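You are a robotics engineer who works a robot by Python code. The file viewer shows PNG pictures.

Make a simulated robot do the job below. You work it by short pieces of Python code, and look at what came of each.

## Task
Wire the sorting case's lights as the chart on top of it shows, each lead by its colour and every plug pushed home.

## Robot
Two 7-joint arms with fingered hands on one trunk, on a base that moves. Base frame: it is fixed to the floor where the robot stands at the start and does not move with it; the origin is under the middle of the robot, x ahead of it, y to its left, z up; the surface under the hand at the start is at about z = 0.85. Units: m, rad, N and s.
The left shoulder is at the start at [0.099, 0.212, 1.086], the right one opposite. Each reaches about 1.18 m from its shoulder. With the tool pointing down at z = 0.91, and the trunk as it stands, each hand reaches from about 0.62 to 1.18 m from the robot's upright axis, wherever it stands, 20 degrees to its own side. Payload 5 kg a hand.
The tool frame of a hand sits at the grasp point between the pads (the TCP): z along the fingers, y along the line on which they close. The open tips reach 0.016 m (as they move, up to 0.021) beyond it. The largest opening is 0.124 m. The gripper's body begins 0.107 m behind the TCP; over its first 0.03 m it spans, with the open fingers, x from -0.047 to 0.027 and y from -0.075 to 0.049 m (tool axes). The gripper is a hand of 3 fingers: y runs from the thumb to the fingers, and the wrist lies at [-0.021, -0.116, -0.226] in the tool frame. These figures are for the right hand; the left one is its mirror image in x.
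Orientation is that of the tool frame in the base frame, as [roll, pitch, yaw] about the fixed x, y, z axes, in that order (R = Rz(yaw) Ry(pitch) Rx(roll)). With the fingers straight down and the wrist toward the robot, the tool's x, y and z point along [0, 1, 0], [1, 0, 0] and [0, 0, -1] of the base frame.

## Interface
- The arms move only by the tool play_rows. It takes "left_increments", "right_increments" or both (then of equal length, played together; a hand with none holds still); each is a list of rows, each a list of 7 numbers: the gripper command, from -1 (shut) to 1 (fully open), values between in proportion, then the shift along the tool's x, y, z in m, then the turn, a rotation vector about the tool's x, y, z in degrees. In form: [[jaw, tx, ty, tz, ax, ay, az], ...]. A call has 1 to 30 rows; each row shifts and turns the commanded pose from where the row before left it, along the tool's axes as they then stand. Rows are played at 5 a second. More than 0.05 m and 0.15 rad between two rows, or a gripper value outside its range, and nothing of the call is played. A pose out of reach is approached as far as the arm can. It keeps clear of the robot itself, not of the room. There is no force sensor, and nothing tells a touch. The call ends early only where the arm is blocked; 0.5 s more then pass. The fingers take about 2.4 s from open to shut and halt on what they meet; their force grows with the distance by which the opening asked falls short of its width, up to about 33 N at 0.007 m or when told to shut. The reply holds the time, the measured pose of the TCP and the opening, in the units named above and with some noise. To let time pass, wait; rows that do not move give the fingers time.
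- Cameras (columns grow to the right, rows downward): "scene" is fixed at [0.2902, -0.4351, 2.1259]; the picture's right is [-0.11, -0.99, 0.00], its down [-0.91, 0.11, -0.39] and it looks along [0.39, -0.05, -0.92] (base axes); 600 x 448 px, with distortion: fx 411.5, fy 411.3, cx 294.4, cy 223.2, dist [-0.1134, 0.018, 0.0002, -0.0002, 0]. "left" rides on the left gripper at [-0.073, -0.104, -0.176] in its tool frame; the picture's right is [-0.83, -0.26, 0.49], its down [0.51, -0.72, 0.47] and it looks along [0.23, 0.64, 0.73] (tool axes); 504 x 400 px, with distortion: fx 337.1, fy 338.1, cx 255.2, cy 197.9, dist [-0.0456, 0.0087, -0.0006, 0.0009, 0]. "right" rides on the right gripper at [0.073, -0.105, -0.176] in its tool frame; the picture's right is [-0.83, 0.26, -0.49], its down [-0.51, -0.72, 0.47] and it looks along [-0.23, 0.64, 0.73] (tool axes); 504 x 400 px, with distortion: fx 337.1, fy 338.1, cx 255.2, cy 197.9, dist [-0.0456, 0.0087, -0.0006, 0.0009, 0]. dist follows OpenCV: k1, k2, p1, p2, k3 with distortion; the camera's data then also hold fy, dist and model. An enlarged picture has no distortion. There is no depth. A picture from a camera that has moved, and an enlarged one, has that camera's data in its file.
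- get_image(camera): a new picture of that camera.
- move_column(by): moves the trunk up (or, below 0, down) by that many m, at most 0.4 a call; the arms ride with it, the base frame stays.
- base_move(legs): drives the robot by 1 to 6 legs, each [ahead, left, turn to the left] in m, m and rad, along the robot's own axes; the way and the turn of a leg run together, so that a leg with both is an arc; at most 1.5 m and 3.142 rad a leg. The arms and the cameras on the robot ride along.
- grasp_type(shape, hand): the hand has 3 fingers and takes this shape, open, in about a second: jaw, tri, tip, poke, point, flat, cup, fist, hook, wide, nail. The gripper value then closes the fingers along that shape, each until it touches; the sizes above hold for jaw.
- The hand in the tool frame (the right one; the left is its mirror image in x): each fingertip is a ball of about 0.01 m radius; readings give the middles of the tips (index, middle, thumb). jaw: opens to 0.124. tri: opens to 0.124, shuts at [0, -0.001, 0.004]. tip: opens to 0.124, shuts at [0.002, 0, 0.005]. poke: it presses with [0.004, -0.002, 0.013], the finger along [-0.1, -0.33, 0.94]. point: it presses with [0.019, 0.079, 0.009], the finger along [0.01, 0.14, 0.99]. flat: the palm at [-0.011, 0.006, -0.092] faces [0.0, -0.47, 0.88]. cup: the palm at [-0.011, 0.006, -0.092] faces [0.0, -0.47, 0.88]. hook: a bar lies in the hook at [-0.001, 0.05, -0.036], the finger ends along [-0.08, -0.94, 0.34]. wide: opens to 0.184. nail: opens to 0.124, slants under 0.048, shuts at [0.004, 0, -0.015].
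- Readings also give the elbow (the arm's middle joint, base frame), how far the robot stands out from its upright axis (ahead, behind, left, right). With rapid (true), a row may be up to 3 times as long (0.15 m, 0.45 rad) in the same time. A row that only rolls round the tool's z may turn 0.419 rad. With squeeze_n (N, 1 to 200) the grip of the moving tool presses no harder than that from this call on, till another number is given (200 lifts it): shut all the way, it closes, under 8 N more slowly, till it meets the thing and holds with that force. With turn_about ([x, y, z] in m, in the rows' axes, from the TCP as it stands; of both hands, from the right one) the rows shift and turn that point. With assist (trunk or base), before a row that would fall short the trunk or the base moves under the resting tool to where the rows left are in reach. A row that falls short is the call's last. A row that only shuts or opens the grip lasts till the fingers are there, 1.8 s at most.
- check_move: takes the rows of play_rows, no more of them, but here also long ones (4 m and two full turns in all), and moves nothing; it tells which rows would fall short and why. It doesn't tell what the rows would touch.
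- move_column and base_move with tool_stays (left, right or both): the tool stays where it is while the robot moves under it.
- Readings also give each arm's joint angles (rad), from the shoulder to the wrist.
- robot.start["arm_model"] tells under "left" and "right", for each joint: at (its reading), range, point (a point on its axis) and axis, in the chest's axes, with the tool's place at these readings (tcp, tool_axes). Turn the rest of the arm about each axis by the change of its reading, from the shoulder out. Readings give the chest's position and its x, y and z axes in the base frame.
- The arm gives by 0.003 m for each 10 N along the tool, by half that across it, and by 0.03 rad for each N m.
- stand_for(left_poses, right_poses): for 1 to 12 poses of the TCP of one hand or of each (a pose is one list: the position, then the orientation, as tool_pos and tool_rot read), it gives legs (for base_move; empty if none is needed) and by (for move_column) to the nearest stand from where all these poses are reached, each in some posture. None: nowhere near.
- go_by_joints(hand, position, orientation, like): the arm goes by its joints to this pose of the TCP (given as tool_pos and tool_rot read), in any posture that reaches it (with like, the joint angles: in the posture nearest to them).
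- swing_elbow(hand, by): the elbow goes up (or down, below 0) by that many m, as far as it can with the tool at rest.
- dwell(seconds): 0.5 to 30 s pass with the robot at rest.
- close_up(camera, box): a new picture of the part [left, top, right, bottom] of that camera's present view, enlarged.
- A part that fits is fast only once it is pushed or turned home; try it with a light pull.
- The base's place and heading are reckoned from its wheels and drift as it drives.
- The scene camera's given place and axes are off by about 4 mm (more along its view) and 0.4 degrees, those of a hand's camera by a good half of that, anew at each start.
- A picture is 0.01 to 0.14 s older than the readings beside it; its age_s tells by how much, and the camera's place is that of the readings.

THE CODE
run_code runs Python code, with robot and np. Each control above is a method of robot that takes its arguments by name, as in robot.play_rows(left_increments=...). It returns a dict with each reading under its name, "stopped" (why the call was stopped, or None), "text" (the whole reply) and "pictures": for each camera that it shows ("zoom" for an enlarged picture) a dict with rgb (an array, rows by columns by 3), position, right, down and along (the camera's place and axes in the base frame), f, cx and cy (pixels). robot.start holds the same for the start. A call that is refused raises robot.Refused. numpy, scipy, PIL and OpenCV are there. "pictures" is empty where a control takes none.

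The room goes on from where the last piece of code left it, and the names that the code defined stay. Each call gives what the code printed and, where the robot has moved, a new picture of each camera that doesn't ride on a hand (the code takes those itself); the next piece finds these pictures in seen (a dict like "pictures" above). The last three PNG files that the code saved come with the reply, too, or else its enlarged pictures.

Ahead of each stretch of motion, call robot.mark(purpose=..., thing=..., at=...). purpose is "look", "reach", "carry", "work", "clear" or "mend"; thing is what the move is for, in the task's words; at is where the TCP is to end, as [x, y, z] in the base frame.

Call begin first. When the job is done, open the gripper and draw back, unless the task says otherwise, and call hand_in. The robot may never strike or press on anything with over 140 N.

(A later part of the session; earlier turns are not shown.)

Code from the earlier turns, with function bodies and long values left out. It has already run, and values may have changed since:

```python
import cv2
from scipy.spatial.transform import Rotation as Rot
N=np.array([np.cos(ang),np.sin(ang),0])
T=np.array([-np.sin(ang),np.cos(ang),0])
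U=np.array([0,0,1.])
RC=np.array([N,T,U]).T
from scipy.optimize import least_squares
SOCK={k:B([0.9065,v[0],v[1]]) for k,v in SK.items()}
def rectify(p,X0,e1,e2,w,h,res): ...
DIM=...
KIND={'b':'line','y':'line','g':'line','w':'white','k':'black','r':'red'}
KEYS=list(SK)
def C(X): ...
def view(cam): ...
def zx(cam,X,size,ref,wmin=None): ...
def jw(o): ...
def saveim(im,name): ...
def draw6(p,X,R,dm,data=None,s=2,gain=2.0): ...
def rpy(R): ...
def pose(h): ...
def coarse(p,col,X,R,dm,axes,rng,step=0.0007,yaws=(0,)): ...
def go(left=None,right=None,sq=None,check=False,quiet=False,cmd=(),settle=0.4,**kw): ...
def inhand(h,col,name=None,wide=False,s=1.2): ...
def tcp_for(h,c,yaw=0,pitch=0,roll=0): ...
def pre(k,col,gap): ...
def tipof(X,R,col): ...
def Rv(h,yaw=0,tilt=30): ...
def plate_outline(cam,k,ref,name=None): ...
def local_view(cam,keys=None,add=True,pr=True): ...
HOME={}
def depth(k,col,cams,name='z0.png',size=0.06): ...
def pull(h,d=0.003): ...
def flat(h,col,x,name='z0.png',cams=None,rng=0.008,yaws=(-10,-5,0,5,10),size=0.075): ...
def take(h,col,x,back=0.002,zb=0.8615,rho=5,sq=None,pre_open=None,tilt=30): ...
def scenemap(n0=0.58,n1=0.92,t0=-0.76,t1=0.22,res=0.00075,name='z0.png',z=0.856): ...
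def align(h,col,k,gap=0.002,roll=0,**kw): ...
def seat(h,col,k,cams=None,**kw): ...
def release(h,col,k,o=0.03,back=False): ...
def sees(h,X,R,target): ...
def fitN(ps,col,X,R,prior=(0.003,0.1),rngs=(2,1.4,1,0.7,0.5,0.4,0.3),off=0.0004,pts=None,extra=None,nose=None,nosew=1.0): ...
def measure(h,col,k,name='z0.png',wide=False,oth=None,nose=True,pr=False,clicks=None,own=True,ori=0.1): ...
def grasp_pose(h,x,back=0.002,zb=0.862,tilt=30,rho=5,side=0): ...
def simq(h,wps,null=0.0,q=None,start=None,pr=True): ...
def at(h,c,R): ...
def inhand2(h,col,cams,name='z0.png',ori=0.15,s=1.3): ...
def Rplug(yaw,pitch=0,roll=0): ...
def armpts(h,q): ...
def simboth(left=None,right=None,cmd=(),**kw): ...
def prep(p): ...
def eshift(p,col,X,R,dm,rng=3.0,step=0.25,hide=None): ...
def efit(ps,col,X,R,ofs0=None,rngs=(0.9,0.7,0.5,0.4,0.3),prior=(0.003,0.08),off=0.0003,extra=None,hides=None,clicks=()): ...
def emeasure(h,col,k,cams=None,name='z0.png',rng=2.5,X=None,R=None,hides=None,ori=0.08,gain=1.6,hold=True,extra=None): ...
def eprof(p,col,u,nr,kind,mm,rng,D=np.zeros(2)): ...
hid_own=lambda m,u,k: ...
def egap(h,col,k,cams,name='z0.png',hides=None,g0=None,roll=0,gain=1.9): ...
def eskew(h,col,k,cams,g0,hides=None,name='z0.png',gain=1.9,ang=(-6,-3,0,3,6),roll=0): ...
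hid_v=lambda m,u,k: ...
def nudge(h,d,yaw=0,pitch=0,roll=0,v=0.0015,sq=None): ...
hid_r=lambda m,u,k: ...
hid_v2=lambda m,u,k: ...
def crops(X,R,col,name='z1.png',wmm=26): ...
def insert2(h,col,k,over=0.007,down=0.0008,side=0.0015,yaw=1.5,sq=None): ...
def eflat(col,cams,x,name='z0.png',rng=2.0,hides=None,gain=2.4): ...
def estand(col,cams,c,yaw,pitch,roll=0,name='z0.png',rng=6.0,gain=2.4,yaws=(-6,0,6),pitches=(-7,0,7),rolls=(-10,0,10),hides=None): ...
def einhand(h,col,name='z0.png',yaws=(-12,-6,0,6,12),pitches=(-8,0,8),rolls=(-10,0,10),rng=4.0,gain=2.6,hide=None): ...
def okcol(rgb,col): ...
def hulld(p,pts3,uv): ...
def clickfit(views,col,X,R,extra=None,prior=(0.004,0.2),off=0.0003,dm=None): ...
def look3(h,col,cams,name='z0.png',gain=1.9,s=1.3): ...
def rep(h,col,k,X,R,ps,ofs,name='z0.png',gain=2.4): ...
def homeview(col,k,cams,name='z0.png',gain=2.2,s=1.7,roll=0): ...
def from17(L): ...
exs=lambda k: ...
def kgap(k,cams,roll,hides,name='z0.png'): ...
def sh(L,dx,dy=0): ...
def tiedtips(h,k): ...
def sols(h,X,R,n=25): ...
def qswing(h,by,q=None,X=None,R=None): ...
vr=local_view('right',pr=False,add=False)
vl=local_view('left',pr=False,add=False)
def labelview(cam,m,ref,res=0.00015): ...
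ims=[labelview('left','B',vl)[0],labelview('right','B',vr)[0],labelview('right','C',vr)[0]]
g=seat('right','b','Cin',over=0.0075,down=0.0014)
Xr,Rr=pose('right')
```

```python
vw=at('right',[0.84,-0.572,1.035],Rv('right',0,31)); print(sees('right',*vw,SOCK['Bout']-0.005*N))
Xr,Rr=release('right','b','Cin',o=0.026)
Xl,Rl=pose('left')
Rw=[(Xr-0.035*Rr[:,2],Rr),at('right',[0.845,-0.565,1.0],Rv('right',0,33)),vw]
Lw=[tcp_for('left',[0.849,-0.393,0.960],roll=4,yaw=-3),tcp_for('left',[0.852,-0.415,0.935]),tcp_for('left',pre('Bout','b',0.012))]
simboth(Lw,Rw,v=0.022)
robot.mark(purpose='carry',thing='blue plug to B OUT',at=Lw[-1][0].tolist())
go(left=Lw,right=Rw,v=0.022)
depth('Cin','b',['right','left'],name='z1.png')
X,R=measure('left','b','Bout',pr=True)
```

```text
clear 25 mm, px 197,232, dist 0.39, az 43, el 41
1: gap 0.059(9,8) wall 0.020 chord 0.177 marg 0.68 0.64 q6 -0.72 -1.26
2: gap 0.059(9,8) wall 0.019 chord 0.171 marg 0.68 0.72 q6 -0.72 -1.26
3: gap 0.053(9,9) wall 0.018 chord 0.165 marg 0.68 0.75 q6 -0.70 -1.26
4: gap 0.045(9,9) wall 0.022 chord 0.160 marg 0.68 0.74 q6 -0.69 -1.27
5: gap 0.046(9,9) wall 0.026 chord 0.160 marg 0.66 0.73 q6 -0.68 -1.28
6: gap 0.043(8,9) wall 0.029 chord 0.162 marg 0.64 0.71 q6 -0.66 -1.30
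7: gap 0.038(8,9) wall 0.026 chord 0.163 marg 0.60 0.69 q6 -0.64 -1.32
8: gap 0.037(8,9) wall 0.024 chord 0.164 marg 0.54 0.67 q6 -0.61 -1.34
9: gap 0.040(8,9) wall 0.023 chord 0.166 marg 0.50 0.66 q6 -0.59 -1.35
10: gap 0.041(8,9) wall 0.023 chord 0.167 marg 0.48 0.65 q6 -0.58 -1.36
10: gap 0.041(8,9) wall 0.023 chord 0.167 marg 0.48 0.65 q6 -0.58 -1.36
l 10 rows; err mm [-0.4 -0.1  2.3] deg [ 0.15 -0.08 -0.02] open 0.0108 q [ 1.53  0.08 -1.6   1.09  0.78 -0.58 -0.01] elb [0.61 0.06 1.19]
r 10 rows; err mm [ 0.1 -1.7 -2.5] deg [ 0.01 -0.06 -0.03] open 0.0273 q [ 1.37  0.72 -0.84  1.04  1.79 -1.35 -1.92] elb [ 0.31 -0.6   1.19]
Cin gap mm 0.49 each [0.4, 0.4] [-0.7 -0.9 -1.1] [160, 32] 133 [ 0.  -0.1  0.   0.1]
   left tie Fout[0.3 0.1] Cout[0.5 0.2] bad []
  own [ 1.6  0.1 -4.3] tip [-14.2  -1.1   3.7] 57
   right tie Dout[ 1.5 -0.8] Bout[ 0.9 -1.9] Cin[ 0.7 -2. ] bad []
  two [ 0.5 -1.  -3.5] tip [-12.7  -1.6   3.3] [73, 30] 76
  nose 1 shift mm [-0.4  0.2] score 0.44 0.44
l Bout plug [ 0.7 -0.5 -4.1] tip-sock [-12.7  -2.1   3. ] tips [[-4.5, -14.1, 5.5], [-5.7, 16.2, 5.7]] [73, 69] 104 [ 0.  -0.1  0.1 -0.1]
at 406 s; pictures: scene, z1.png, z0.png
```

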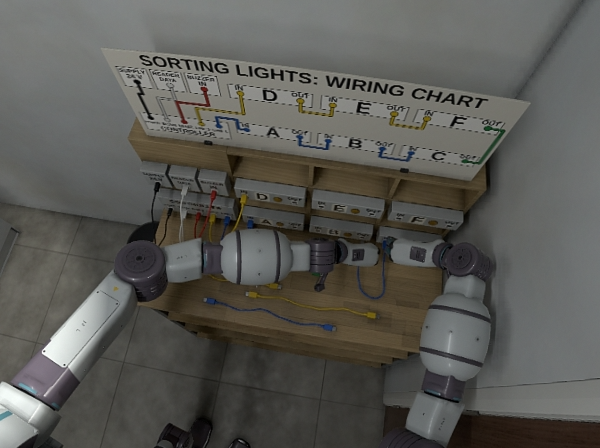

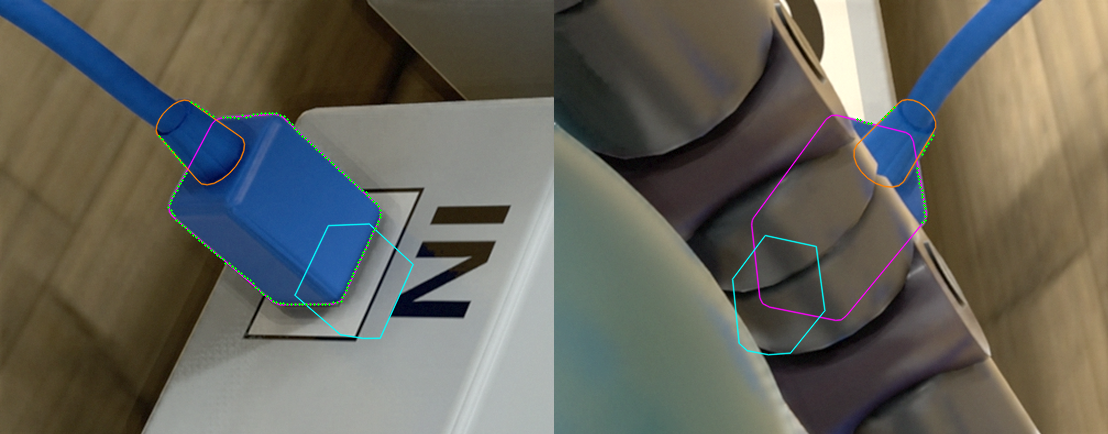

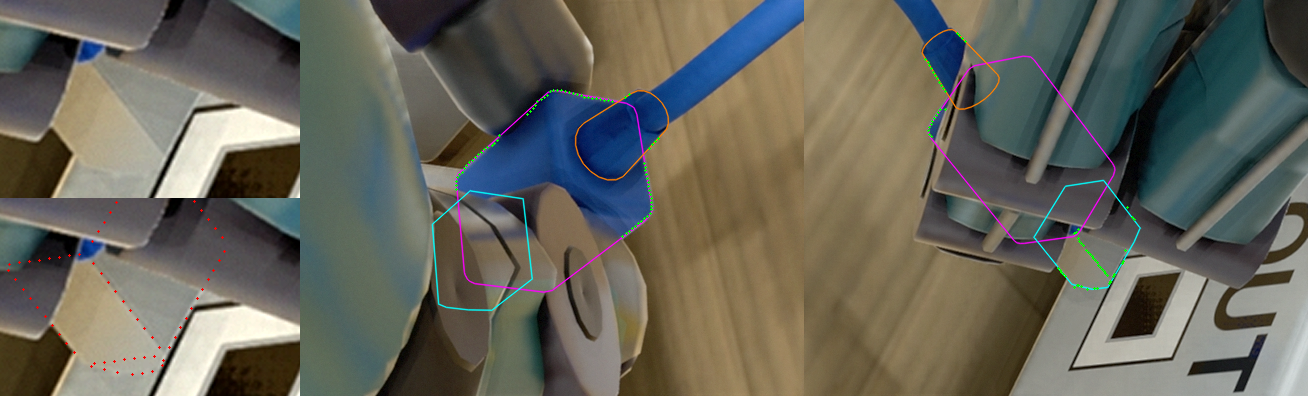

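```python
LE={'l':(-0.0300,0),'r':(-0.0723,0),'t':(0.0282,1),'b':(-0.0163,1)}
def label_edges(cam,m,ref):
    c=SOCK[m+'in']-0.05115*T+0.006*U; p=zx(cam,c,0.075,ref)
    if p is None: return []
    res=0.00015; im,xs,ys=rectify(p,c,-T,-U,0.064,0.064,res); f=cv2.GaussianBlur(im.astype(np.float32),(0,0),1.2)
    g=(f[...,0]+f[...,1]-2*f[...,2])/(f.sum(2)+30)+0.25*np.log(f.sum(2)+30); valid=f.sum(2)>120; out=[]; o=5; n=len(xs); cc=(n-1)/2
    for e,(off,ax) in LE.items():
        pos={'l':-0.02115,'r':0.02115,'t':-0.0222,'b':0.0223}[e]; G=g if ax==0 else g.T; V=valid if ax==0 else valid.T; sg=1 if pos<0 else -1
        D=sg*(np.roll(G,-o,1)-np.roll(G,o,1)); ok=np.roll(V,-o,1)&np.roll(V,o,1)&np.roll(V,-3*o,1)&np.roll(V,3*o,1)
        a_,b_=int(cc-0.019/res),int(cc+0.019/res); D=np.where(ok&(D<0.3),np.clip(D,0,0.15),0)[a_:b_]
        sh=np.arange(-0.0035,0.0035,res/2); prof=np.interp(cc+(pos+sh)/res,np.arange(n),np.percentile(D,55,axis=0)); j=np.argmax(prof)
        if prof[j]<0.04: continue
        w_=np.clip(prof-0.5*prof[j],0,None)*(np.abs(sh-sh[j])<0.0012); s_=(w_*sh).sum()/w_.sum()
        if abs(s_)>0.003: continue
        d=-T if ax==0 else -U; out.append((m+e,c+d*(pos+s_),c+d*pos,-U if ax==0 else -T))
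    return out
_lv_old=local_view
def local_view(cam,keys=None,add=True,pr=True):
    ref=view(cam); good={}; E=[]
    for k in (keys or KEYS):
        if np.linalg.norm(SOCK[k]-ref['position'])>(0.5 if cam!='scene' else 9): continue
        r_=plate_outline(cam,k,ref)
        if r_ and r_[1]>(0.2 if cam!='scene' else 0.14) and np.linalg.norm(r_[0]-SOCK[k])<0.0048: good[k]=(r_[0],(0.0228,0.0208),9)
    if cam!='scene':
        for m in 'ABCDEF':
            if np.linalg.norm(SOCK[m+'in']-0.05*T-ref['position'])<0.42: E+=label_edges(cam,m,ref)
    if not good and not E:
        if pr: print('  ',cam,'no sockets seen')
        return ref
    M=np.array([ref['right'],ref['down'],ref['along']]); pos=ref['position']; cv=lambda L:np.array([M@(v-pos) for v in L]).reshape(-1,3)
    obs=cv([v[0] for v in good.values()]); cc=cv([SOCK[k] for k in good])
    eo=cv([e[1] for e in E]); ec=cv([e[2] for e in E]); en=np.array([np.cross(o_,M@e[3]) for o_,e in zip(eo,E)]).reshape(-1,3); en/=np.linalg.norm(en,axis=1,keepdims=True)
    def res(x):
        Rm=Rot.from_rotvec(-x[3:]).as_matrix(); c_=(cc-x[:3])@Rm.T
        return np.r_[((c_[:,:2]/c_[:,2:]-obs[:,:2]/obs[:,2:])*obs[:,2:]/0.0001).ravel(),(((ec-x[:3])@Rm.T)*en).sum(1)/0.00018,x[:3]/0.001,x[3:]/0.002]
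    so=least_squares(res,np.zeros(6),x_scale=0.001,loss='cauchy',f_scale=2.0,x_scale_=None) if False else least_squares(res,np.zeros(6),x_scale=0.001,loss='soft_l1')
    so=least_squares(res,so.x,x_scale=0.001,loss='cauchy',f_scale=2.0); x=so.x
    e=np.abs(so.fun[:2*len(good)]).reshape(-1,2).max(1) if good else []; bad=[k for k,v in zip(good,e) if v>4]
    ee=so.fun[2*len(good):2*len(good)+len(E)]*0.18
    if pr: print('  ',cam,'tie',' '.join(f"{k}{((v[0]-SOCK[k])@RC*1e3)[1:].round(1)}" for k,v in good.items()),'bad',bad,'labels',' '.join(f'{e_[0]}:{v:.1f}' for e_,v in zip(E,ee)),'shift',((M.T@x[:3])@RC*1e3).round(1))
    M2=Rot.from_rotvec(-x[3:]).as_matrix()@M; q=dict(ref); q.update(position=pos+M.T@x[:3],right=M2[0],down=M2[1],along=M2[2]); return q
X,R=measure('left','b','Bout',pr=True)
```

```text
left tie Fout[0.3 0.1] Cout[0.5 0.2] bad [] labels Cr:0.0 Cb:0.1 shift [-0.1 -0.2 -0.2]
  own [ 1.2  0.4 -4.4] tip [-14.3  -1.2   3.6] 56
   right tie Dout[ 1.5 -0.8] Bout[ 0.9 -1.9] Cin[ 0.7 -2. ] bad [] labels Cl:-0.1 Cr:-0.1 Ct:-0.0 Cb:0.0 Fl:0.0 Ft:-0.0 Fb:0.1 shift [0.7 0.2 1. ]
  two [ 0.  -0.4 -4. ] tip [-12.8  -2.1   2.9] [75, 30] 76
  nose 1 shift mm [-0.1 -0.1] score 0.45 0.44
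l Bout plug [ 0.3 -0.5 -4.1] tip-sock [-12.8  -2.1   2.9] tips [[-4.4, -14.1, 5.4], [-5.6, 16.1, 5.8]] [75, 72] 110 [ 0.1 -0.1  0.1 -0.1]
at 406 s; pictures: z0.png
```

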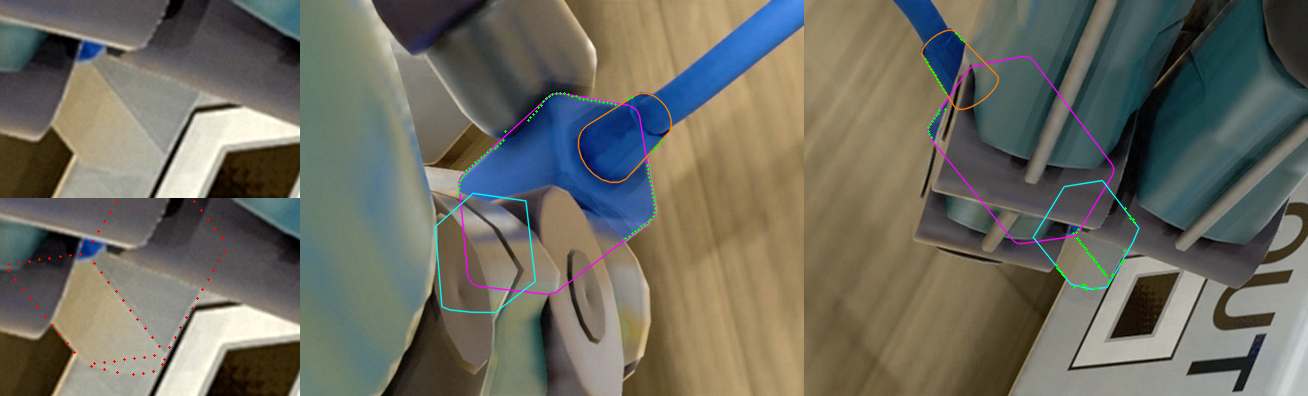

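```python
ok=align('left','b','Bout',gap=0.0025,pr=True); print(ok)
```

```text
l 4 rows; err mm [-1.6  0.3 -0.1] deg [-0.17  0.09  0.07] open 0.0113 q [ 1.51  0.06 -1.58  1.05  0.72 -0.61  0.06] elb [0.61 0.06 1.19]
   left tie Fout[-2.6  0.8] Cout[-2.9 -1. ] bad [] labels Cr:0.1 Cb:0.0 shift [ 1.6 -0.5 -0.3]
  own [1.5 0.9 0.7] tip [-4.   1.8  0.6] 58
   right tie Dout[ 1.2 -0.6] Bout[ 0.7 -1.6] Cin[ 0.6 -1.7] bad [] labels Cl:-0.1 Cr:-0.1 Ct:-0.0 Cb:0.0 Fl:0.0 Ft:-0.0 Fb:0.1 shift [0.6 0.2 0.9]
  two [ 0.9 -0.1  1.2] tip [-2.1  1.  -0.1] [72, 35] 83
  nose 1 shift mm [-0.1  0.4] score 0.59 0.42
l Bout plug [1.6 0.2 0.8] tip-sock [-2.1  0.7 -0.1] tips [[-6.7, -13.9, 5.6], [-7.4, 16.4, 5.2]] [70, 71] 101 [0.2 0.  0.2 0.1]
True
at 407 s; pictures: scene, z0.png
```

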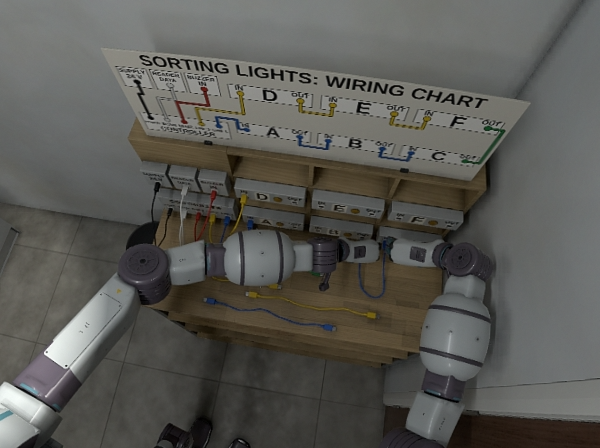

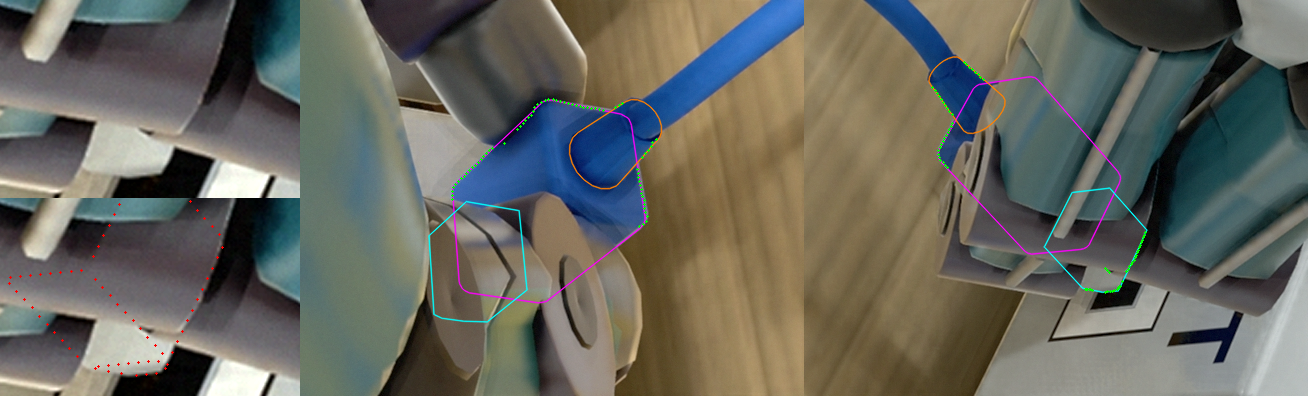

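```python
g=seat('left','b','Bout',over=0.0075,down=0.0014); print(g)
```

```text
l 8 rows; err mm [-7.4 -2.2  2.4] deg [ 0.11  0.11 -0.3 ] open 0.0126 q [ 1.52  0.04 -1.6   0.98  0.8  -0.57 -0.01] elb [0.61 0.04 1.19]
Bout gap mm 6.04 each [2.8, 5.6] [-0.2  0.1  0.4] [6, 36] 19 [-0.2  0.1 -0.6 -0.5]
0.006036492932930012
at 409 s; pictures: scene, z1.png
```

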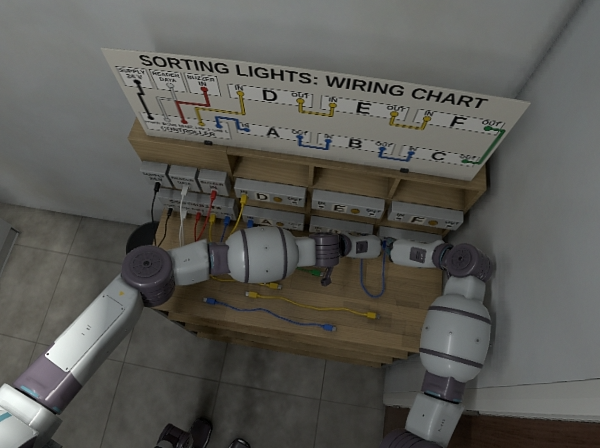

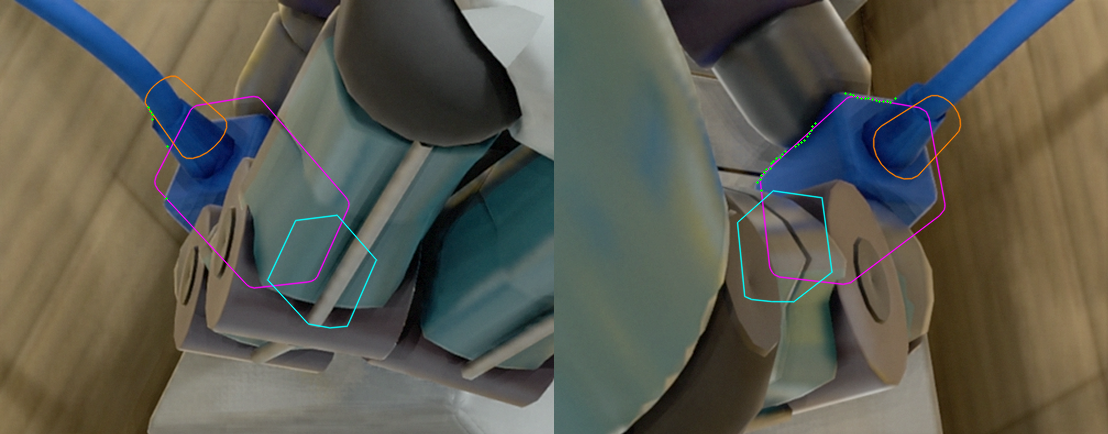

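```python
def skew(k,col,cams,name='z0.png',yaws=(-12,-8,-4,0,4,8,12),pitches=(-6,0,6),gaps=np.arange(0,0.0135,0.0012)):
    dm=DIM[KIND[col]]; ps=[zx(c,SOCK[k]-0.018*N,0.06,local_view(c,pr=False)) for c in cams]; c_=[]
    for y_ in yaws:
        for p_ in pitches:
            R=Rplug(y_,p_,0)
            for g in gaps:
                X=SOCK[k]-R[:,0]*(dm['L']/2+g); c_.append((sum(coarse(p,col,X,R,dm,[p['right'],p['down']],0.0008,step=0.0008)[0] for p in ps),g,y_,p_,X,R))
    c_.sort(key=lambda t:-t[0]); print([(round(c[0],2),round(c[1]*1e3,1),c[2],c[3]) for c in c_[:4]])
    out=[fitN(ps,col,c[4],c[5],prior=(0.003,0.1),rngs=(1.2,0.9,0.7,0.5,0.4,0.3),off=0.0002) for c in c_[:3]]
    X,R,q,data,ofs=max(out,key=lambda t:t[2]['inl']); fr=X+R[:,0]*dm['L']/2
    print(k,'front-sock',((fr-SOCK[k])@RC*1e3).round(2),'tip-sock',((tipof(X,R,col)-SOCK[k])@RC*1e3).round(1),rpy(R),q['n'],q['inl'],q['off'])
    saveim(np.hstack([draw6(p,X+f,R,dm,data,s=1.3*396/p['rgb'].shape[0],gain=1.8)[:512] for p,f in zip(ps,ofs)]),name); return X,R
X,R=skew('Bout','b',['left','right'])
```

```text
[(np.float64(0.7), np.float64(2.4), 4, 0), (np.float64(0.69), np.float64(3.6), 4, 0), (np.float64(0.69), np.float64(4.8), 4, 0), (np.float64(0.67), np.float64(3.6), 8, 0)]
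Bout front-sock [-4.   -0.29  0.3 ] tip-sock [ 9.1  0.9 -0. ] [-0.5  1.3  5.2] [67, 50] 82 [ 0.1 -0.   0.1  0. ]
at 409 s; pictures: z0.png
```

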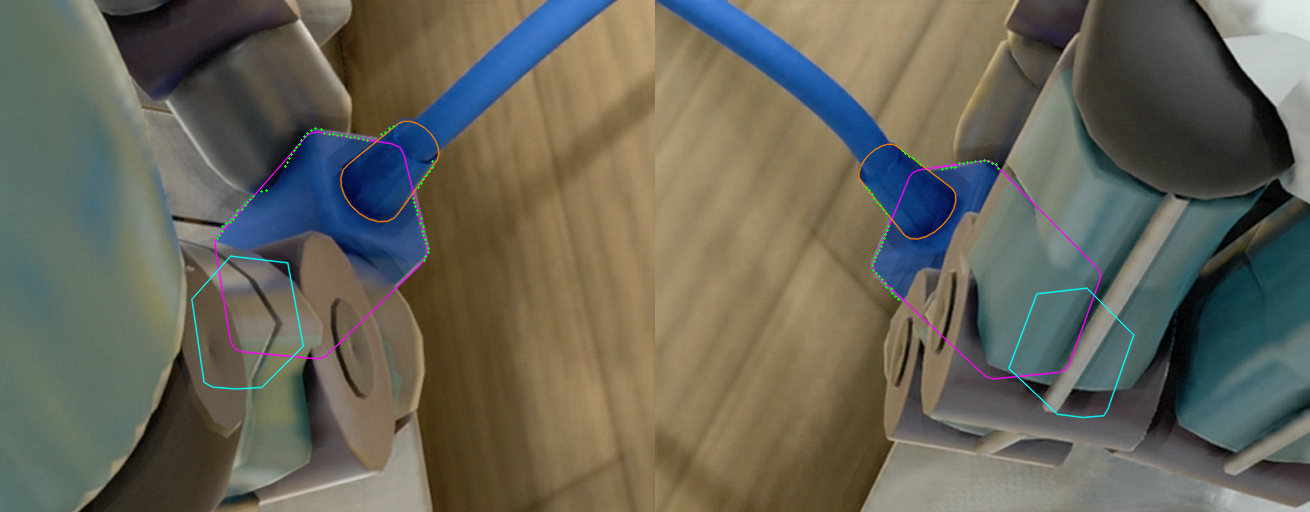

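```python
nudge('left',[0.0012,0.0026,-0.0006],yaw=-1.5)
X,R=skew('Bout','b',['left','right'],yaws=(-4,0,4),pitches=(-3,0,3),gaps=np.arange(0,0.006,0.0012))
```

```text
l 2 rows; err mm [-5.5 -3.8  2.6] deg [-0.02  0.28 -0.02] open 0.0129 q [ 1.53  0.04 -1.6   0.97  0.84 -0.55 -0.05] elb [0.6  0.04 1.2 ]
[(np.float64(0.79), np.float64(0.0), 4, 0), (np.float64(0.72), np.float64(1.2), 4, 0), (np.float64(0.71), np.float64(0.0), 0, 0), (np.float64(0.7), np.float64(0.0), 4, 3)]
Bout front-sock [ 0.12 -0.29 -0.59] tip-sock [13.2  0.1 -0.8] [-2.9  0.8  1.6] [67, 51] 76 [0. 0. 0. 0.]
at 410 s; pictures: scene, z0.png
```

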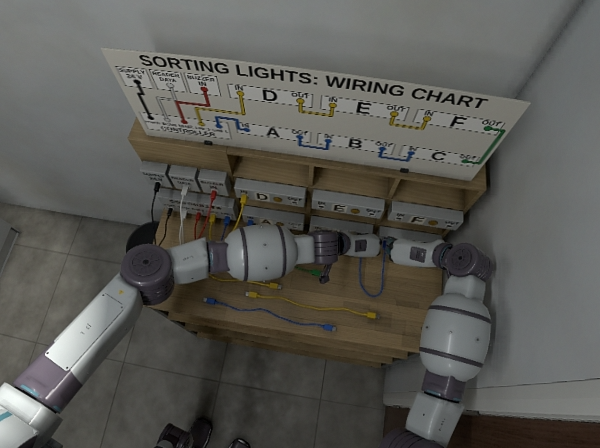

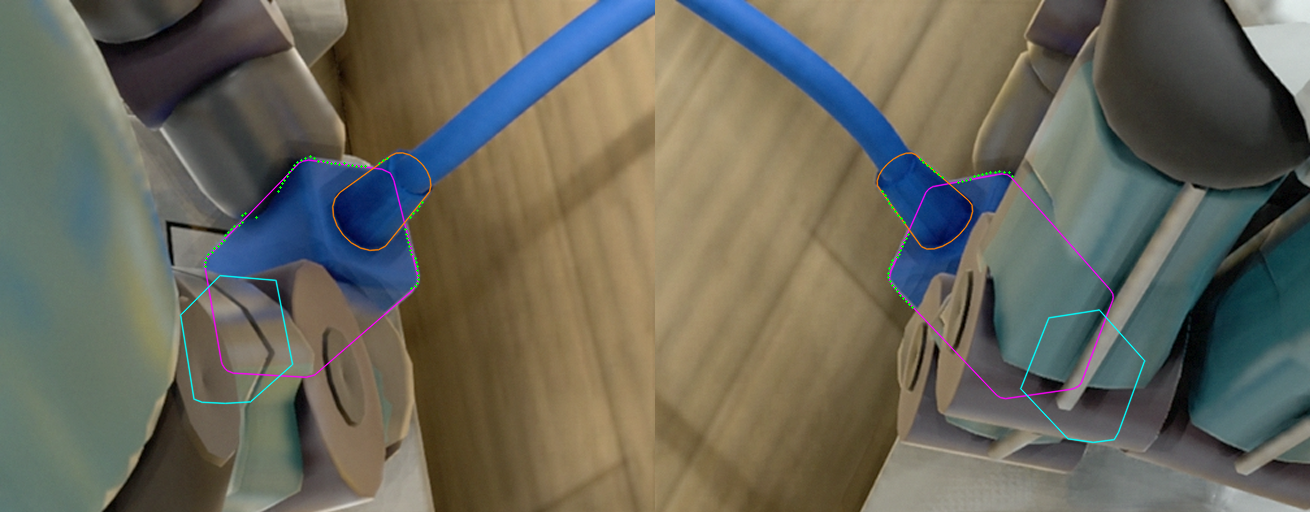

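```python
print(C(HOME['left'][0]),C(pose('left')[0]))
X,R=pose('left'); HOME['left']=(X-0.0015*N,R)
pull('left',0.003)
g=depth('Bout','b',['left','right'],name='z1.png')
X,R=skew('Bout','b',['left','right'],yaws=(-4,0,4),pitches=(-3,0,3),gaps=np.arange(0,0.004,0.0012))
```

```text
[ 0.8849 -0.4753  0.9054] [ 0.8881 -0.4764  0.906 ]
l 3 rows; err mm [ 3.   0.8 -0. ] deg [-0.03 -0.18  0.13] open 0.0121 q [ 1.53  0.05 -1.6   0.99  0.82 -0.56 -0.04] elb [0.61 0.05 1.19]
Bout gap mm 0.04 each [-0.4, -1.2] [0.1 0.9 0.7] [71, 43] 74 [0.3 0.2 0.  0.1]
[(np.float64(0.75), np.float64(0.0), 0, 0), (np.float64(0.74), np.float64(0.0), 0, 3), (np.float64(0.72), np.float64(1.2), 0, 0), (np.float64(0.68), np.float64(1.2), 0, 3)]
Bout front-sock [ 0.22 -0.03 -0.46] tip-sock [13.3  0.1 -0.7] [-1.2  1.1  0.4] [67, 44] 81 [ 0.1 -0.   0.1  0. ]
at 411 s; pictures: scene, z1.png, z0.png
```

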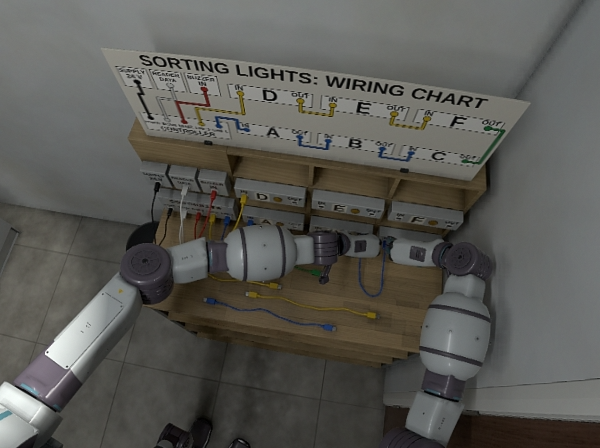

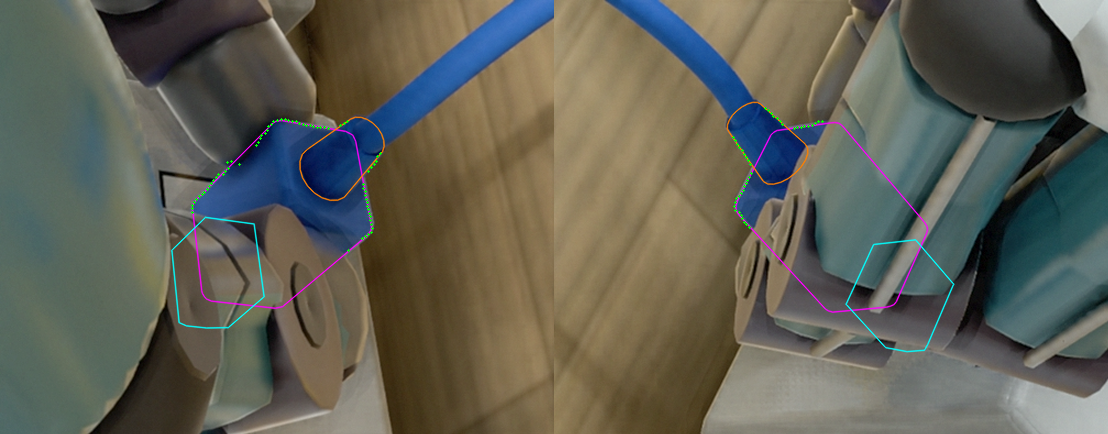

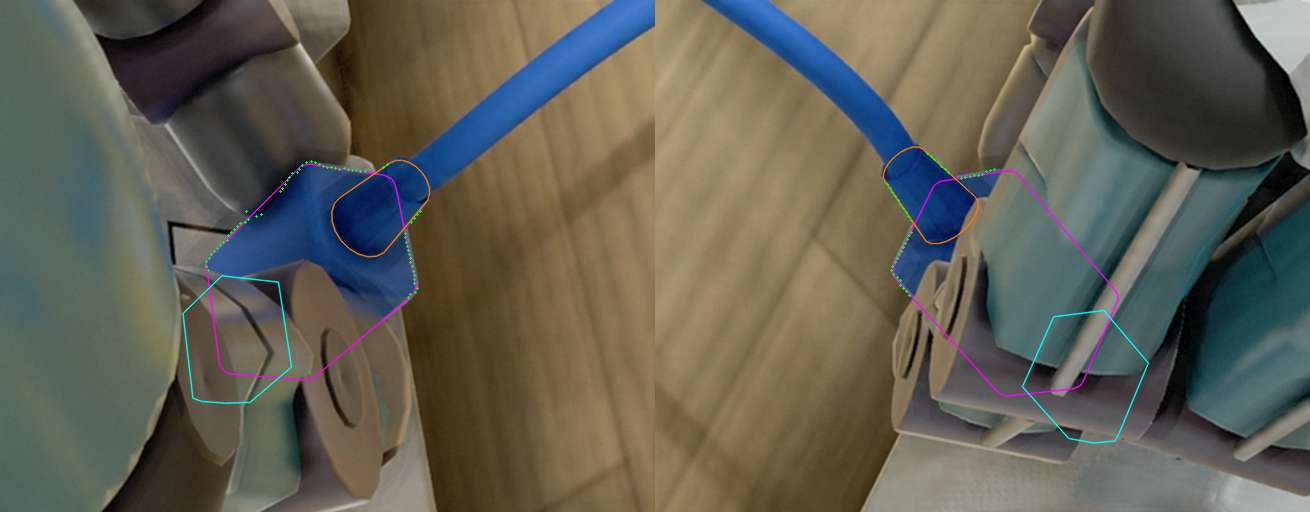

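```python
xgR=np.array([0.778,-0.346,np.radians(-95)])
gR=grasp_pose('right',xgR,back=0.003,zb=0.861,tilt=30,rho=4)
Xl,Rl=pose('left')
Lw=[(Xl-0.045*Rl[:,2],Rl),at('left',[0.78,-0.30,1.08],Rv('left',-3,33)),at('left',[0.72,-0.08,1.17],Rv('left',-10,33)),at('left',[0.72,0.0,1.17],Rv('left',-12,33))]
Rw=[at('right',[0.835,-0.572,1.037],Rv('right',-2,31)),at('right',[0.80,-0.53,1.02],Rv('right',-30,31)),at('right',[0.78,-0.42,0.96],Rv('right',-70,30)),(gR[0]+0.03*U,gR[1],jw(0.028))]
q=simboth(Lw,Rw,v=0.04); print(q)
go(left=Lw,right=Rw,v=0.04,check=True)
# the later stages for the right hand
gL=grasp_pose('left',np.array([0.765,-0.24,np.radians(80)]),back=0.003,zb=0.861,tilt=35,rho=0)
simq('right',[gR,at('right',[0.695,-0.60,0.862],Rv('right',-97,30)),at('right',[0.72,-0.42,0.94],Rv('right',-95,0)),gL,at('right',[0.76,-0.33,1.1],Rv('left',70,35)),at('right',[0.78,-0.42,1.22],Rv('left',20,30)),at('right',[0.79,-0.44,1.15],Rv('left',-15,30)),at('right',[0.80,-0.62,0.97],Rv('left',-15,35)),at('right',[0.888,-0.695,0.90],Rv('left',0,35)),at('right',[0.78,-0.6,0.98],Rv('left',40,35)),at('right',[0.72,-0.42,0.862],Rv('left',95,35)),at('right',[0.78,-0.55,1.0],Rv('left',50,35)),at('right',[0.888,-0.695,1.08],Rv('left',0,35))],q=q['right'],start=Rw[-1][:2],null=0.002)
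```

```text
1: gap 0.035(8,9) wall 0.023 chord 0.165 marg 0.46 0.67 q6 -0.58 -1.34
2: gap 0.019(8,9) wall 0.025 chord 0.149 marg 0.48 0.68 q6 -0.63 -1.33
3: gap -0.000(8,9) wall 0.031 chord 0.131 marg 0.51 0.73 q6 -0.68 -1.28
4: gap 0.001(8,9) wall 0.036 chord 0.125 marg 0.57 0.80 q6 -0.74 -1.21
5: gap 0.015(9,9) wall 0.043 chord 0.134 marg 0.63 0.87 q6 -0.78 -1.14
6: gap 0.034(9,9) wall 0.052 chord 0.155 marg 0.71 0.93 q6 -0.82 -1.07
7: gap 0.059(9,8) wall 0.060 chord 0.183 marg 0.79 1.00 q6 -0.85 -1.01
8: gap 0.080(9,8) wall 0.057 chord 0.212 marg 0.77 1.01 q6 -0.88 -0.96
9: gap 0.101(9,8) wall 0.055 chord 0.238 marg 0.69 0.95 q6 -0.90 -0.92
10: gap 0.125(9,8) wall 0.055 chord 0.265 marg 0.61 0.89 q6 -0.90 -0.90
11: gap 0.152(9,8) wall 0.058 chord 0.292 marg 0.53 0.83 q6 -0.91 -0.90
12: gap 0.177(9,7) wall 0.064 chord 0.320 marg 0.45 0.78 q6 -0.91 -0.94
13: gap 0.191(9,12) wall 0.073 chord 0.347 marg 0.39 0.74 q6 -0.90 -1.00
14: gap 0.192(9,12) wall 0.085 chord 0.370 marg 0.35 0.72 q6 -0.89 -1.08
15: gap 0.189(9,5) wall 0.101 chord 0.388 marg 0.32 0.71 q6 -0.88 -1.17
16: gap 0.184(9,5) wall 0.117 chord 0.400 marg 0.30 0.70 q6 -0.86 -1.25
17: gap 0.178(9,5) wall 0.136 chord 0.411 marg 0.29 0.69 q6 -0.85 -1.32
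18: gap 0.172(9,5) wall 0.158 chord 0.422 marg 0.29 0.62 q6 -0.84 -1.39
19: gap 0.166(9,5) wall 0.180 chord 0.431 marg 0.28 0.55 q6 -0.83 -1.46
20: gap 0.163(9,5) wall 0.195 chord 0.436 marg 0.28 0.51 q6 -0.83 -1.50
21: gap 0.162(9,5) wall 0.200 chord 0.438 marg 0.28 0.50 q6 -0.83 -1.51
21: gap 0.162(9,5) wall 0.200 chord 0.438 marg 0.28 0.50 q6 -0.83 -1.51
{'left': array([ 1.781 ,  1.2157, -1.4284,  2.2327,  1.4652, -0.8276, -0.6272]), 'right': array([ 1.0183,  0.4805, -1.0098,  1.7298,  0.0446, -1.5105,  0.5654])}
21 rows: every row is in reach
left fingertips at the last pose, as now bent (base frame): [[0.684, -0.203, 1.167], [0.666, -0.176, 1.24], [0.699, -0.177, 1.171]]
right fingertips at the last pose, as now bent (base frame): [[0.679, -0.543, 0.893], [0.657, -0.515, 0.952], [0.635, -0.528, 0.893]]
r [ 0.779 -0.341  0.865] err 0.0000 margin 0.54 q [ 0.99  0.47 -1.02  1.69  0.02 -1.47  0.59] elb [ 0.3  -0.49  1.03] wrist [ 0.66 -0.24  1.06] cam [ 0.68 -0.18  0.97]
r [ 0.696 -0.598  0.866] err 0.0000 margin 0.80 q [ 0.92  0.87 -0.88  1.71  0.28 -1.21  0.45] elb [ 0.17 -0.62  1.1 ] wrist [ 0.59 -0.49  1.07] cam [ 0.61 -0.44  0.98]
r [ 0.72  -0.42   0.944] err 0.0000 margin 0.66 q [ 0.95  0.78 -0.75  1.85  0.69 -1.26  0.56] elb [ 0.2  -0.6   1.08] wrist [ 0.6  -0.43  1.17] cam [ 0.62 -0.34  1.12]
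r [ 0.765 -0.246  0.865] err 0.0000 margin 0.82 q [ 0.76  0.55 -0.67  1.7   0.83 -0.9   0.72] elb [ 0.21 -0.5   0.99] wrist [ 0.63 -0.37  1.04] cam [ 0.65 -0.27  1.05]
r [ 0.76  -0.333  1.104] err 0.0000 margin 0.59 q [ 0.96  0.68 -0.51  1.92  0.91 -1.25  0.99] elb [ 0.24 -0.57  1.07] wrist [ 0.6  -0.43  1.28] cam [ 0.65 -0.34  1.29]
r [ 0.778 -0.421  1.224] err 0.0000 margin 0.11 q [ 1.23  0.58 -0.6   1.94  0.39 -1.89  1.67] elb [ 0.33 -0.55  1.13] wrist [ 0.62 -0.36  1.41] cam [ 0.72 -0.33  1.41]
r [ 0.788 -0.44   1.154] err 0.0796 margin 0.00 q [ 1.53  0.62 -1.16  1.77  0.52 -2.01  2.46] elb [ 0.36 -0.57  1.23] wrist [ 0.69 -0.29  1.34] cam [ 0.79 -0.33  1.34]
r [ 0.797 -0.62   0.974] err 0.0000 margin 0.44 q [ 1.32  0.8  -1.22  1.56  0.36 -1.57  2.48] elb [ 0.27 -0.62  1.18] wrist [ 0.69 -0.47  1.15] cam [ 0.78 -0.51  1.16]
r [ 0.885 -0.695  0.904] err 0.0000 margin 0.81 q [ 1.32  0.71 -1.23  1.13  0.38 -1.05  2.19] elb [ 0.3  -0.59  1.16] wrist [ 0.74 -0.58  1.08] cam [ 0.84 -0.59  1.09]
r [ 0.778 -0.602  0.984] err 0.0000 margin 0.89 q [ 1.33  1.09 -1.27  1.62  0.79 -0.7   1.61] elb [ 0.16 -0.68  1.23] wrist [ 0.59 -0.61  1.16] cam [ 0.68 -0.55  1.17]
r [ 0.721 -0.423  0.866] err 0.0000 margin 0.90 q [ 1.26  0.95 -1.37  1.46  1.96 -0.59 -0.09] elb [ 0.2  -0.65  1.18] wrist [ 0.62 -0.58  1.04] cam [ 0.62 -0.47  1.05]
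r [ 0.779 -0.552  1.004] err 0.0000 margin 0.86 q [ 1.51  1.1  -1.48  1.66  0.95 -0.6   1.47] elb [ 0.17 -0.68  1.27] wrist [ 0.6  -0.59  1.18] cam [ 0.67 -0.52  1.19]
r [ 0.885 -0.695  1.084] err 0.0000 margin 0.78 q [ 1.59  0.81 -1.35  1.3   0.6  -1.22  2.12] elb [ 0.3  -0.63  1.26] wrist [ 0.74 -0.58  1.26] cam [ 0.84 -0.59  1.27]
at 411 s; pictures: scene
```

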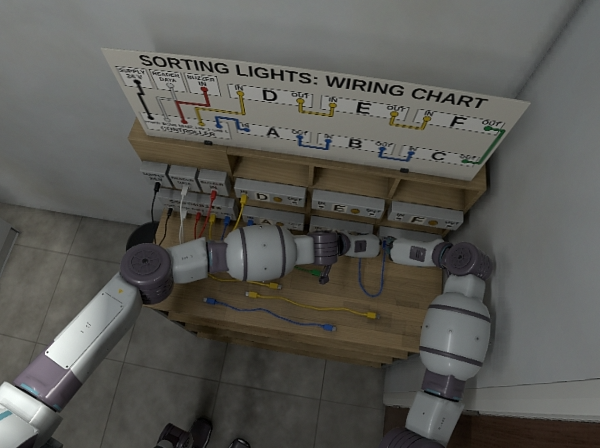

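```python
Xr,Rr=pose('right')
Lw=[(Xl-0.022*Rl[:,2]+0.002*T,Rl),at('left',[0.845,-0.43,0.965],Rv('left',0,33)),at('left',[0.77,-0.27,1.08],Rv('left',-5,33)),at('left',[0.73,-0.08,1.17],Rv('left',-10,33)),at('left',[0.73,-0.02,1.17],Rv('left',-12,33))]
Rw=[(Xr+0.002*U,Rr),at('right',[0.835,-0.573,1.04],Rv('right',-3,31)),at('right',[0.80,-0.53,1.02],Rv('right',-30,31)),at('right',[0.78,-0.42,0.96],Rv('right',-70,30)),(gR[0]+0.03*U,gR[1],jw(0.028))]
q=simboth(Lw,Rw,v=0.04)
```

```text
1: gap 0.035(8,9) wall 0.022 chord 0.165 marg 0.46 0.66 q6 -0.58 -1.34
2: gap 0.023(8,9) wall 0.023 chord 0.153 marg 0.49 0.67 q6 -0.62 -1.34
3: gap 0.024(8,9) wall 0.025 chord 0.155 marg 0.55 0.68 q6 -0.68 -1.32
4: gap 0.040(8,9) wall 0.029 chord 0.166 marg 0.61 0.72 q6 -0.74 -1.29
5: gap 0.059(9,9) wall 0.035 chord 0.179 marg 0.68 0.79 q6 -0.78 -1.22
6: gap 0.073(9,9) wall 0.043 chord 0.194 marg 0.75 0.87 q6 -0.81 -1.14
7: gap 0.092(9,9) wall 0.053 chord 0.212 marg 0.82 0.94 q6 -0.83 -1.07
8: gap 0.105(9,8) wall 0.060 chord 0.232 marg 0.75 1.00 q6 -0.85 -1.00
9: gap 0.120(9,8) wall 0.057 chord 0.253 marg 0.67 0.99 q6 -0.87 -0.95
10: gap 0.138(9,8) wall 0.055 chord 0.274 marg 0.60 0.93 q6 -0.87 -0.91
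11: gap 0.158(9,8) wall 0.056 chord 0.296 marg 0.54 0.87 q6 -0.88 -0.90
12: gap 0.180(9,8) wall 0.059 chord 0.319 marg 0.48 0.82 q6 -0.88 -0.91
13: gap 0.198(9,7) wall 0.066 chord 0.341 marg 0.43 0.77 q6 -0.88 -0.95
14: gap 0.204(9,12) wall 0.075 chord 0.361 marg 0.39 0.74 q6 -0.88 -1.01
15: gap 0.201(9,12) wall 0.088 chord 0.378 marg 0.36 0.72 q6 -0.87 -1.09
16: gap 0.193(9,5) wall 0.103 chord 0.390 marg 0.34 0.70 q6 -0.86 -1.18
17: gap 0.183(9,5) wall 0.119 chord 0.397 marg 0.33 0.70 q6 -0.85 -1.25
18: gap 0.172(9,5) wall 0.138 chord 0.404 marg 0.32 0.68 q6 -0.84 -1.33
19: gap 0.162(9,5) wall 0.159 chord 0.411 marg 0.32 0.61 q6 -0.84 -1.40
20: gap 0.153(9,5) wall 0.181 chord 0.417 marg 0.31 0.55 q6 -0.83 -1.46
21: gap 0.148(9,5) wall 0.196 chord 0.421 marg 0.31 0.51 q6 -0.83 -1.50
22: gap 0.147(9,5) wall 0.201 chord 0.422 marg 0.31 0.50 q6 -0.83 -1.51
22: gap 0.147(9,5) wall 0.201 chord 0.422 marg 0.31 0.50 q6 -0.83 -1.51
at 411 s; pictures: none, as the robot has not moved
```

```python
release('left','b','Bout',o=0.025)
robot.mark(purpose='reach',thing='green lead, right plug',at=gR[0].tolist())
go(left=Lw,right=Rw,v=0.04)
xgR=flat('right','g',xgR)
scenemap(name='z1.png')
depth('Bout','b',['scene'],name='z2.png')
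```

```text
l 22 rows; err mm [-0.2  1.3 -2.5] deg [-0.34 -0.07 -0.11] open 0.0256 q [ 1.89  1.17 -1.56  2.2   1.46 -0.78 -0.6 ] elb [0.5  0.53 1.35]
r 22 rows; err mm [-3.  -0.1  0.9] deg [0.34 0.41 0.37] open 0.0287 q [ 1.04  0.5  -1.03  1.74  0.07 -1.51  0.58] elb [ 0.3  -0.5   1.04]
flat g [ 0.7779 -0.3466] -95.5 122 1.0
Bout gap mm 0.14 each [0.4] [-0.7  0.1  1. ] [54] 49 [0.1 0. ]
at 417 s; pictures: scene, z0.png, z1.png, z2.png
```

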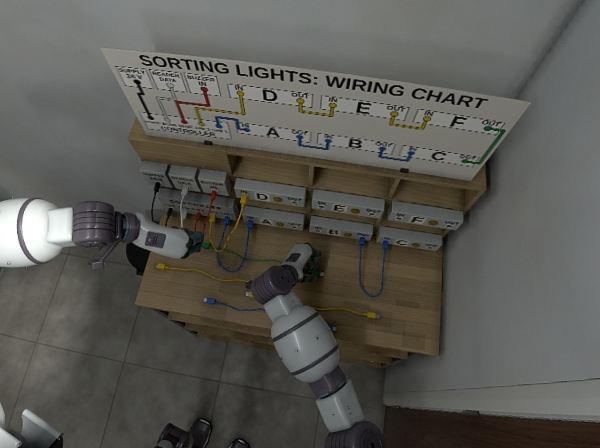

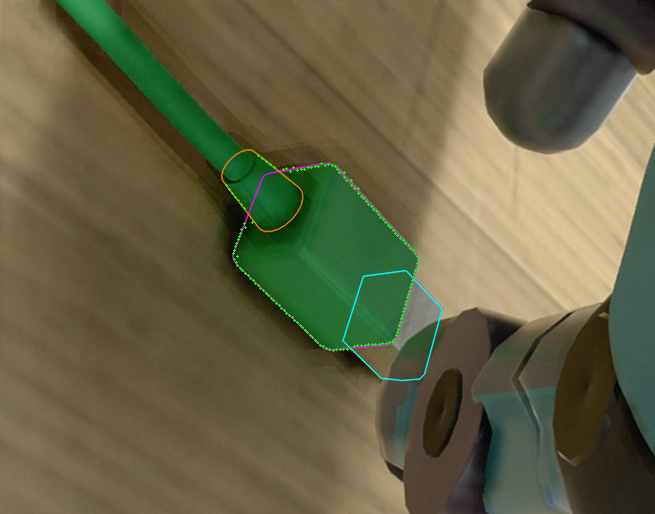

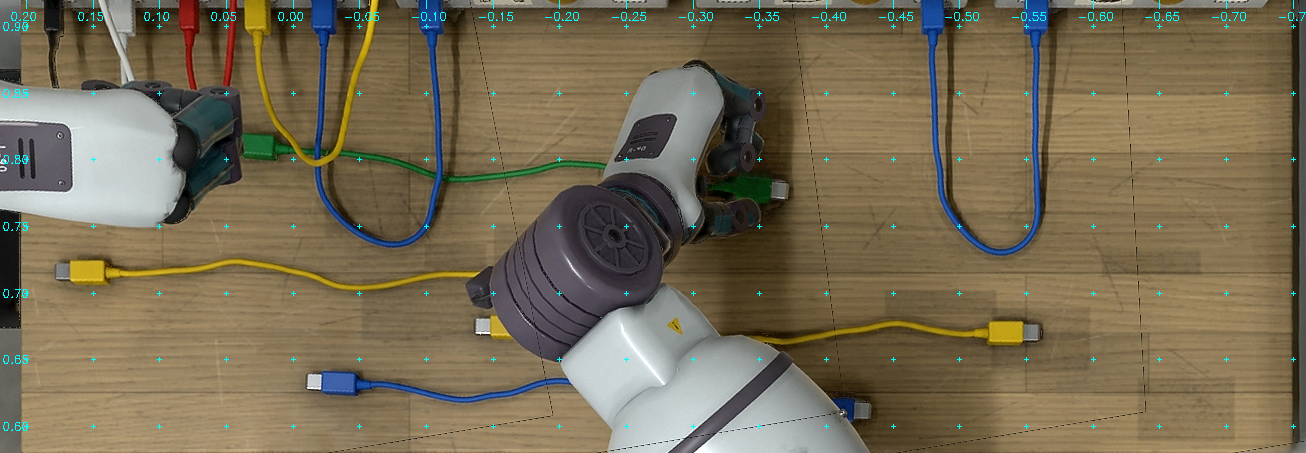

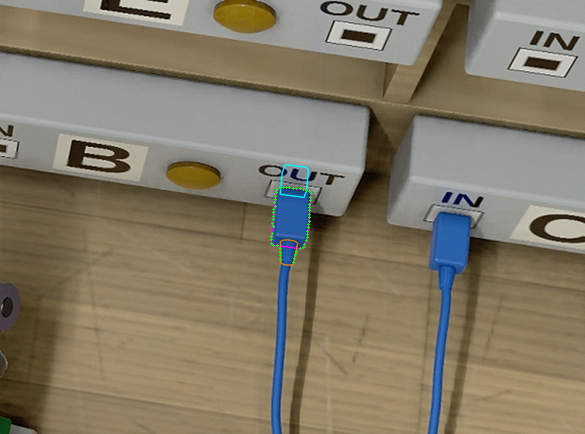

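```python
take('right','g',xgR,back=0.002,zb=0.8605,rho=4,sq=18,pre_open=0.025,tilt=30)
X,R,p,im=inhand('right','g',name='z0.png')
Xr,Rr=pose('right')
Rw=[tcp_for('right',[0.777,-0.39,0.878],yaw=-93)+(None,0.02),tcp_for('right',[0.772,-0.46,0.912],yaw=-94)+(None,0.024),tcp_for('right',[0.745,-0.555,0.912],yaw=-99)+(None,0.024),tcp_for('right',[0.708,-0.605,0.882],yaw=-101)+(None,0.02),tcp_for('right',[0.703,-0.612,0.8595],yaw=-101)+(None,0.012)]
simboth(None,Rw)
```

```text
r 4 rows; err mm [1.3 2.8 2.4] deg [-0.11 -0.12 -0.2 ] open 0.0238 q [ 1.01  0.48 -1.04  1.69  0.02 -1.48  0.61] elb [ 0.3  -0.49  1.03]
[[0.8023, -0.3435, 0.862], [0.7596, -0.34, 0.8625]]
r open 0.0103 tips [0.0035, 0.013, 0.0046] [-0.0022, -0.0172, 0.0035] dev [-0.4  4.1  2.5]
[[0.7915, -0.339, 0.8622], [0.7608, -0.3403, 0.8638]]
r plug [ 0.7763 -0.343   0.8593] [ -1.2   1.3 -88.9] tips in plug [[-3.9, 15.2, 3.1], [-3.1, -15.5, 4.1]] {'n': 61, 'med': 0.025, 'sd': array([0.18, 0.17, 0.15, 0.3 , 0.21, 0.21])}
1: gap 0.161(9,5) wall 0.204  marg 0.53 q6 -1.48
2: gap 0.165(9,5) wall 0.201  marg 0.52 q6 -1.48
3: gap 0.172(9,5) wall 0.195  marg 0.52 q6 -1.49
4: gap 0.180(9,5) wall 0.188  marg 0.51 q6 -1.50
5: gap 0.190(9,5) wall 0.177  marg 0.52 q6 -1.49
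6: gap 0.202(9,5) wall 0.166  marg 0.52 q6 -1.49
7: gap 0.218(9,5) wall 0.155  marg 0.53 q6 -1.47
8: gap 0.236(9,5) wall 0.146  marg 0.55 q6 -1.46
9: gap 0.255(9,5) wall 0.138  marg 0.56 q6 -1.44
10: gap 0.276(9,5) wall 0.129  marg 0.58 q6 -1.43
11: gap 0.295(9,5) wall 0.120  marg 0.59 q6 -1.42
12: gap 0.311(9,5) wall 0.113  marg 0.60 q6 -1.41
13: gap 0.328(9,5) wall 0.106  marg 0.62 q6 -1.39
14: gap 0.346(9,5) wall 0.099  marg 0.64 q6 -1.37
15: gap 0.361(9,5) wall 0.095  marg 0.66 q6 -1.35
16: gap 0.370(9,5) wall 0.094  marg 0.67 q6 -1.33
17: gap 0.377(9,5) wall 0.094  marg 0.69 q6 -1.31
18: gap 0.380(9,5) wall 0.095  marg 0.70 q6 -1.30
19: gap 0.381(9,5) wall 0.095  marg 0.71 q6 -1.30
19: gap 0.381(9,5) wall 0.095  marg 0.71 q6 -1.30
at 419 s; pictures: scene, z0.png
```

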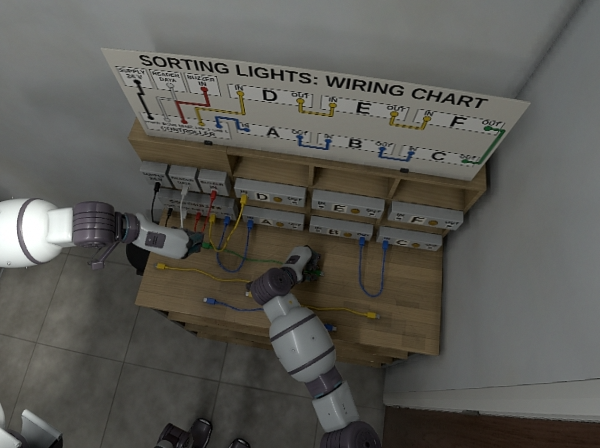

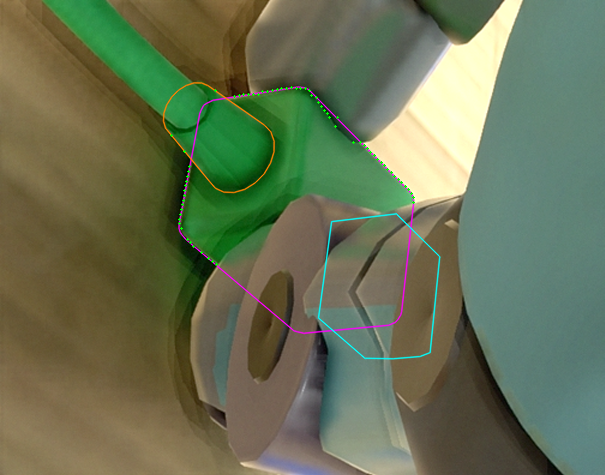

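```python
Rw[1]=tcp_for('right',[0.773,-0.445,0.912],yaw=-94)+(None,0.022)
robot.mark(purpose='work',thing='green lead, drawn out from under the loops',at=Rw[-1][0].tolist())
go(right=Rw)
scenemap(name='z1.png')
X,R,p,im=inhand('right','g',name='z0.png')
```

```text
r 19 rows; err mm [-1.1 -2.5 -1. ] deg [ 0.04  0.14 -0.01] open 0.0108 q [ 0.92  0.82 -0.88  1.67  0.13 -1.3   0.63] elb [ 0.18 -0.6   1.08]
r plug [ 0.702  -0.6142  0.8583] [  -2.8    0.1 -102.6] tips in plug [[-3.6, 15.5, 4.6], [-2.4, -15.9, 3.6]] {'n': 57, 'med': 0.04, 'sd': array([0.21, 0.14, 0.14, 0.4 , 0.23, 0.25])}
at 423 s; pictures: scene, z1.png, z0.png
```

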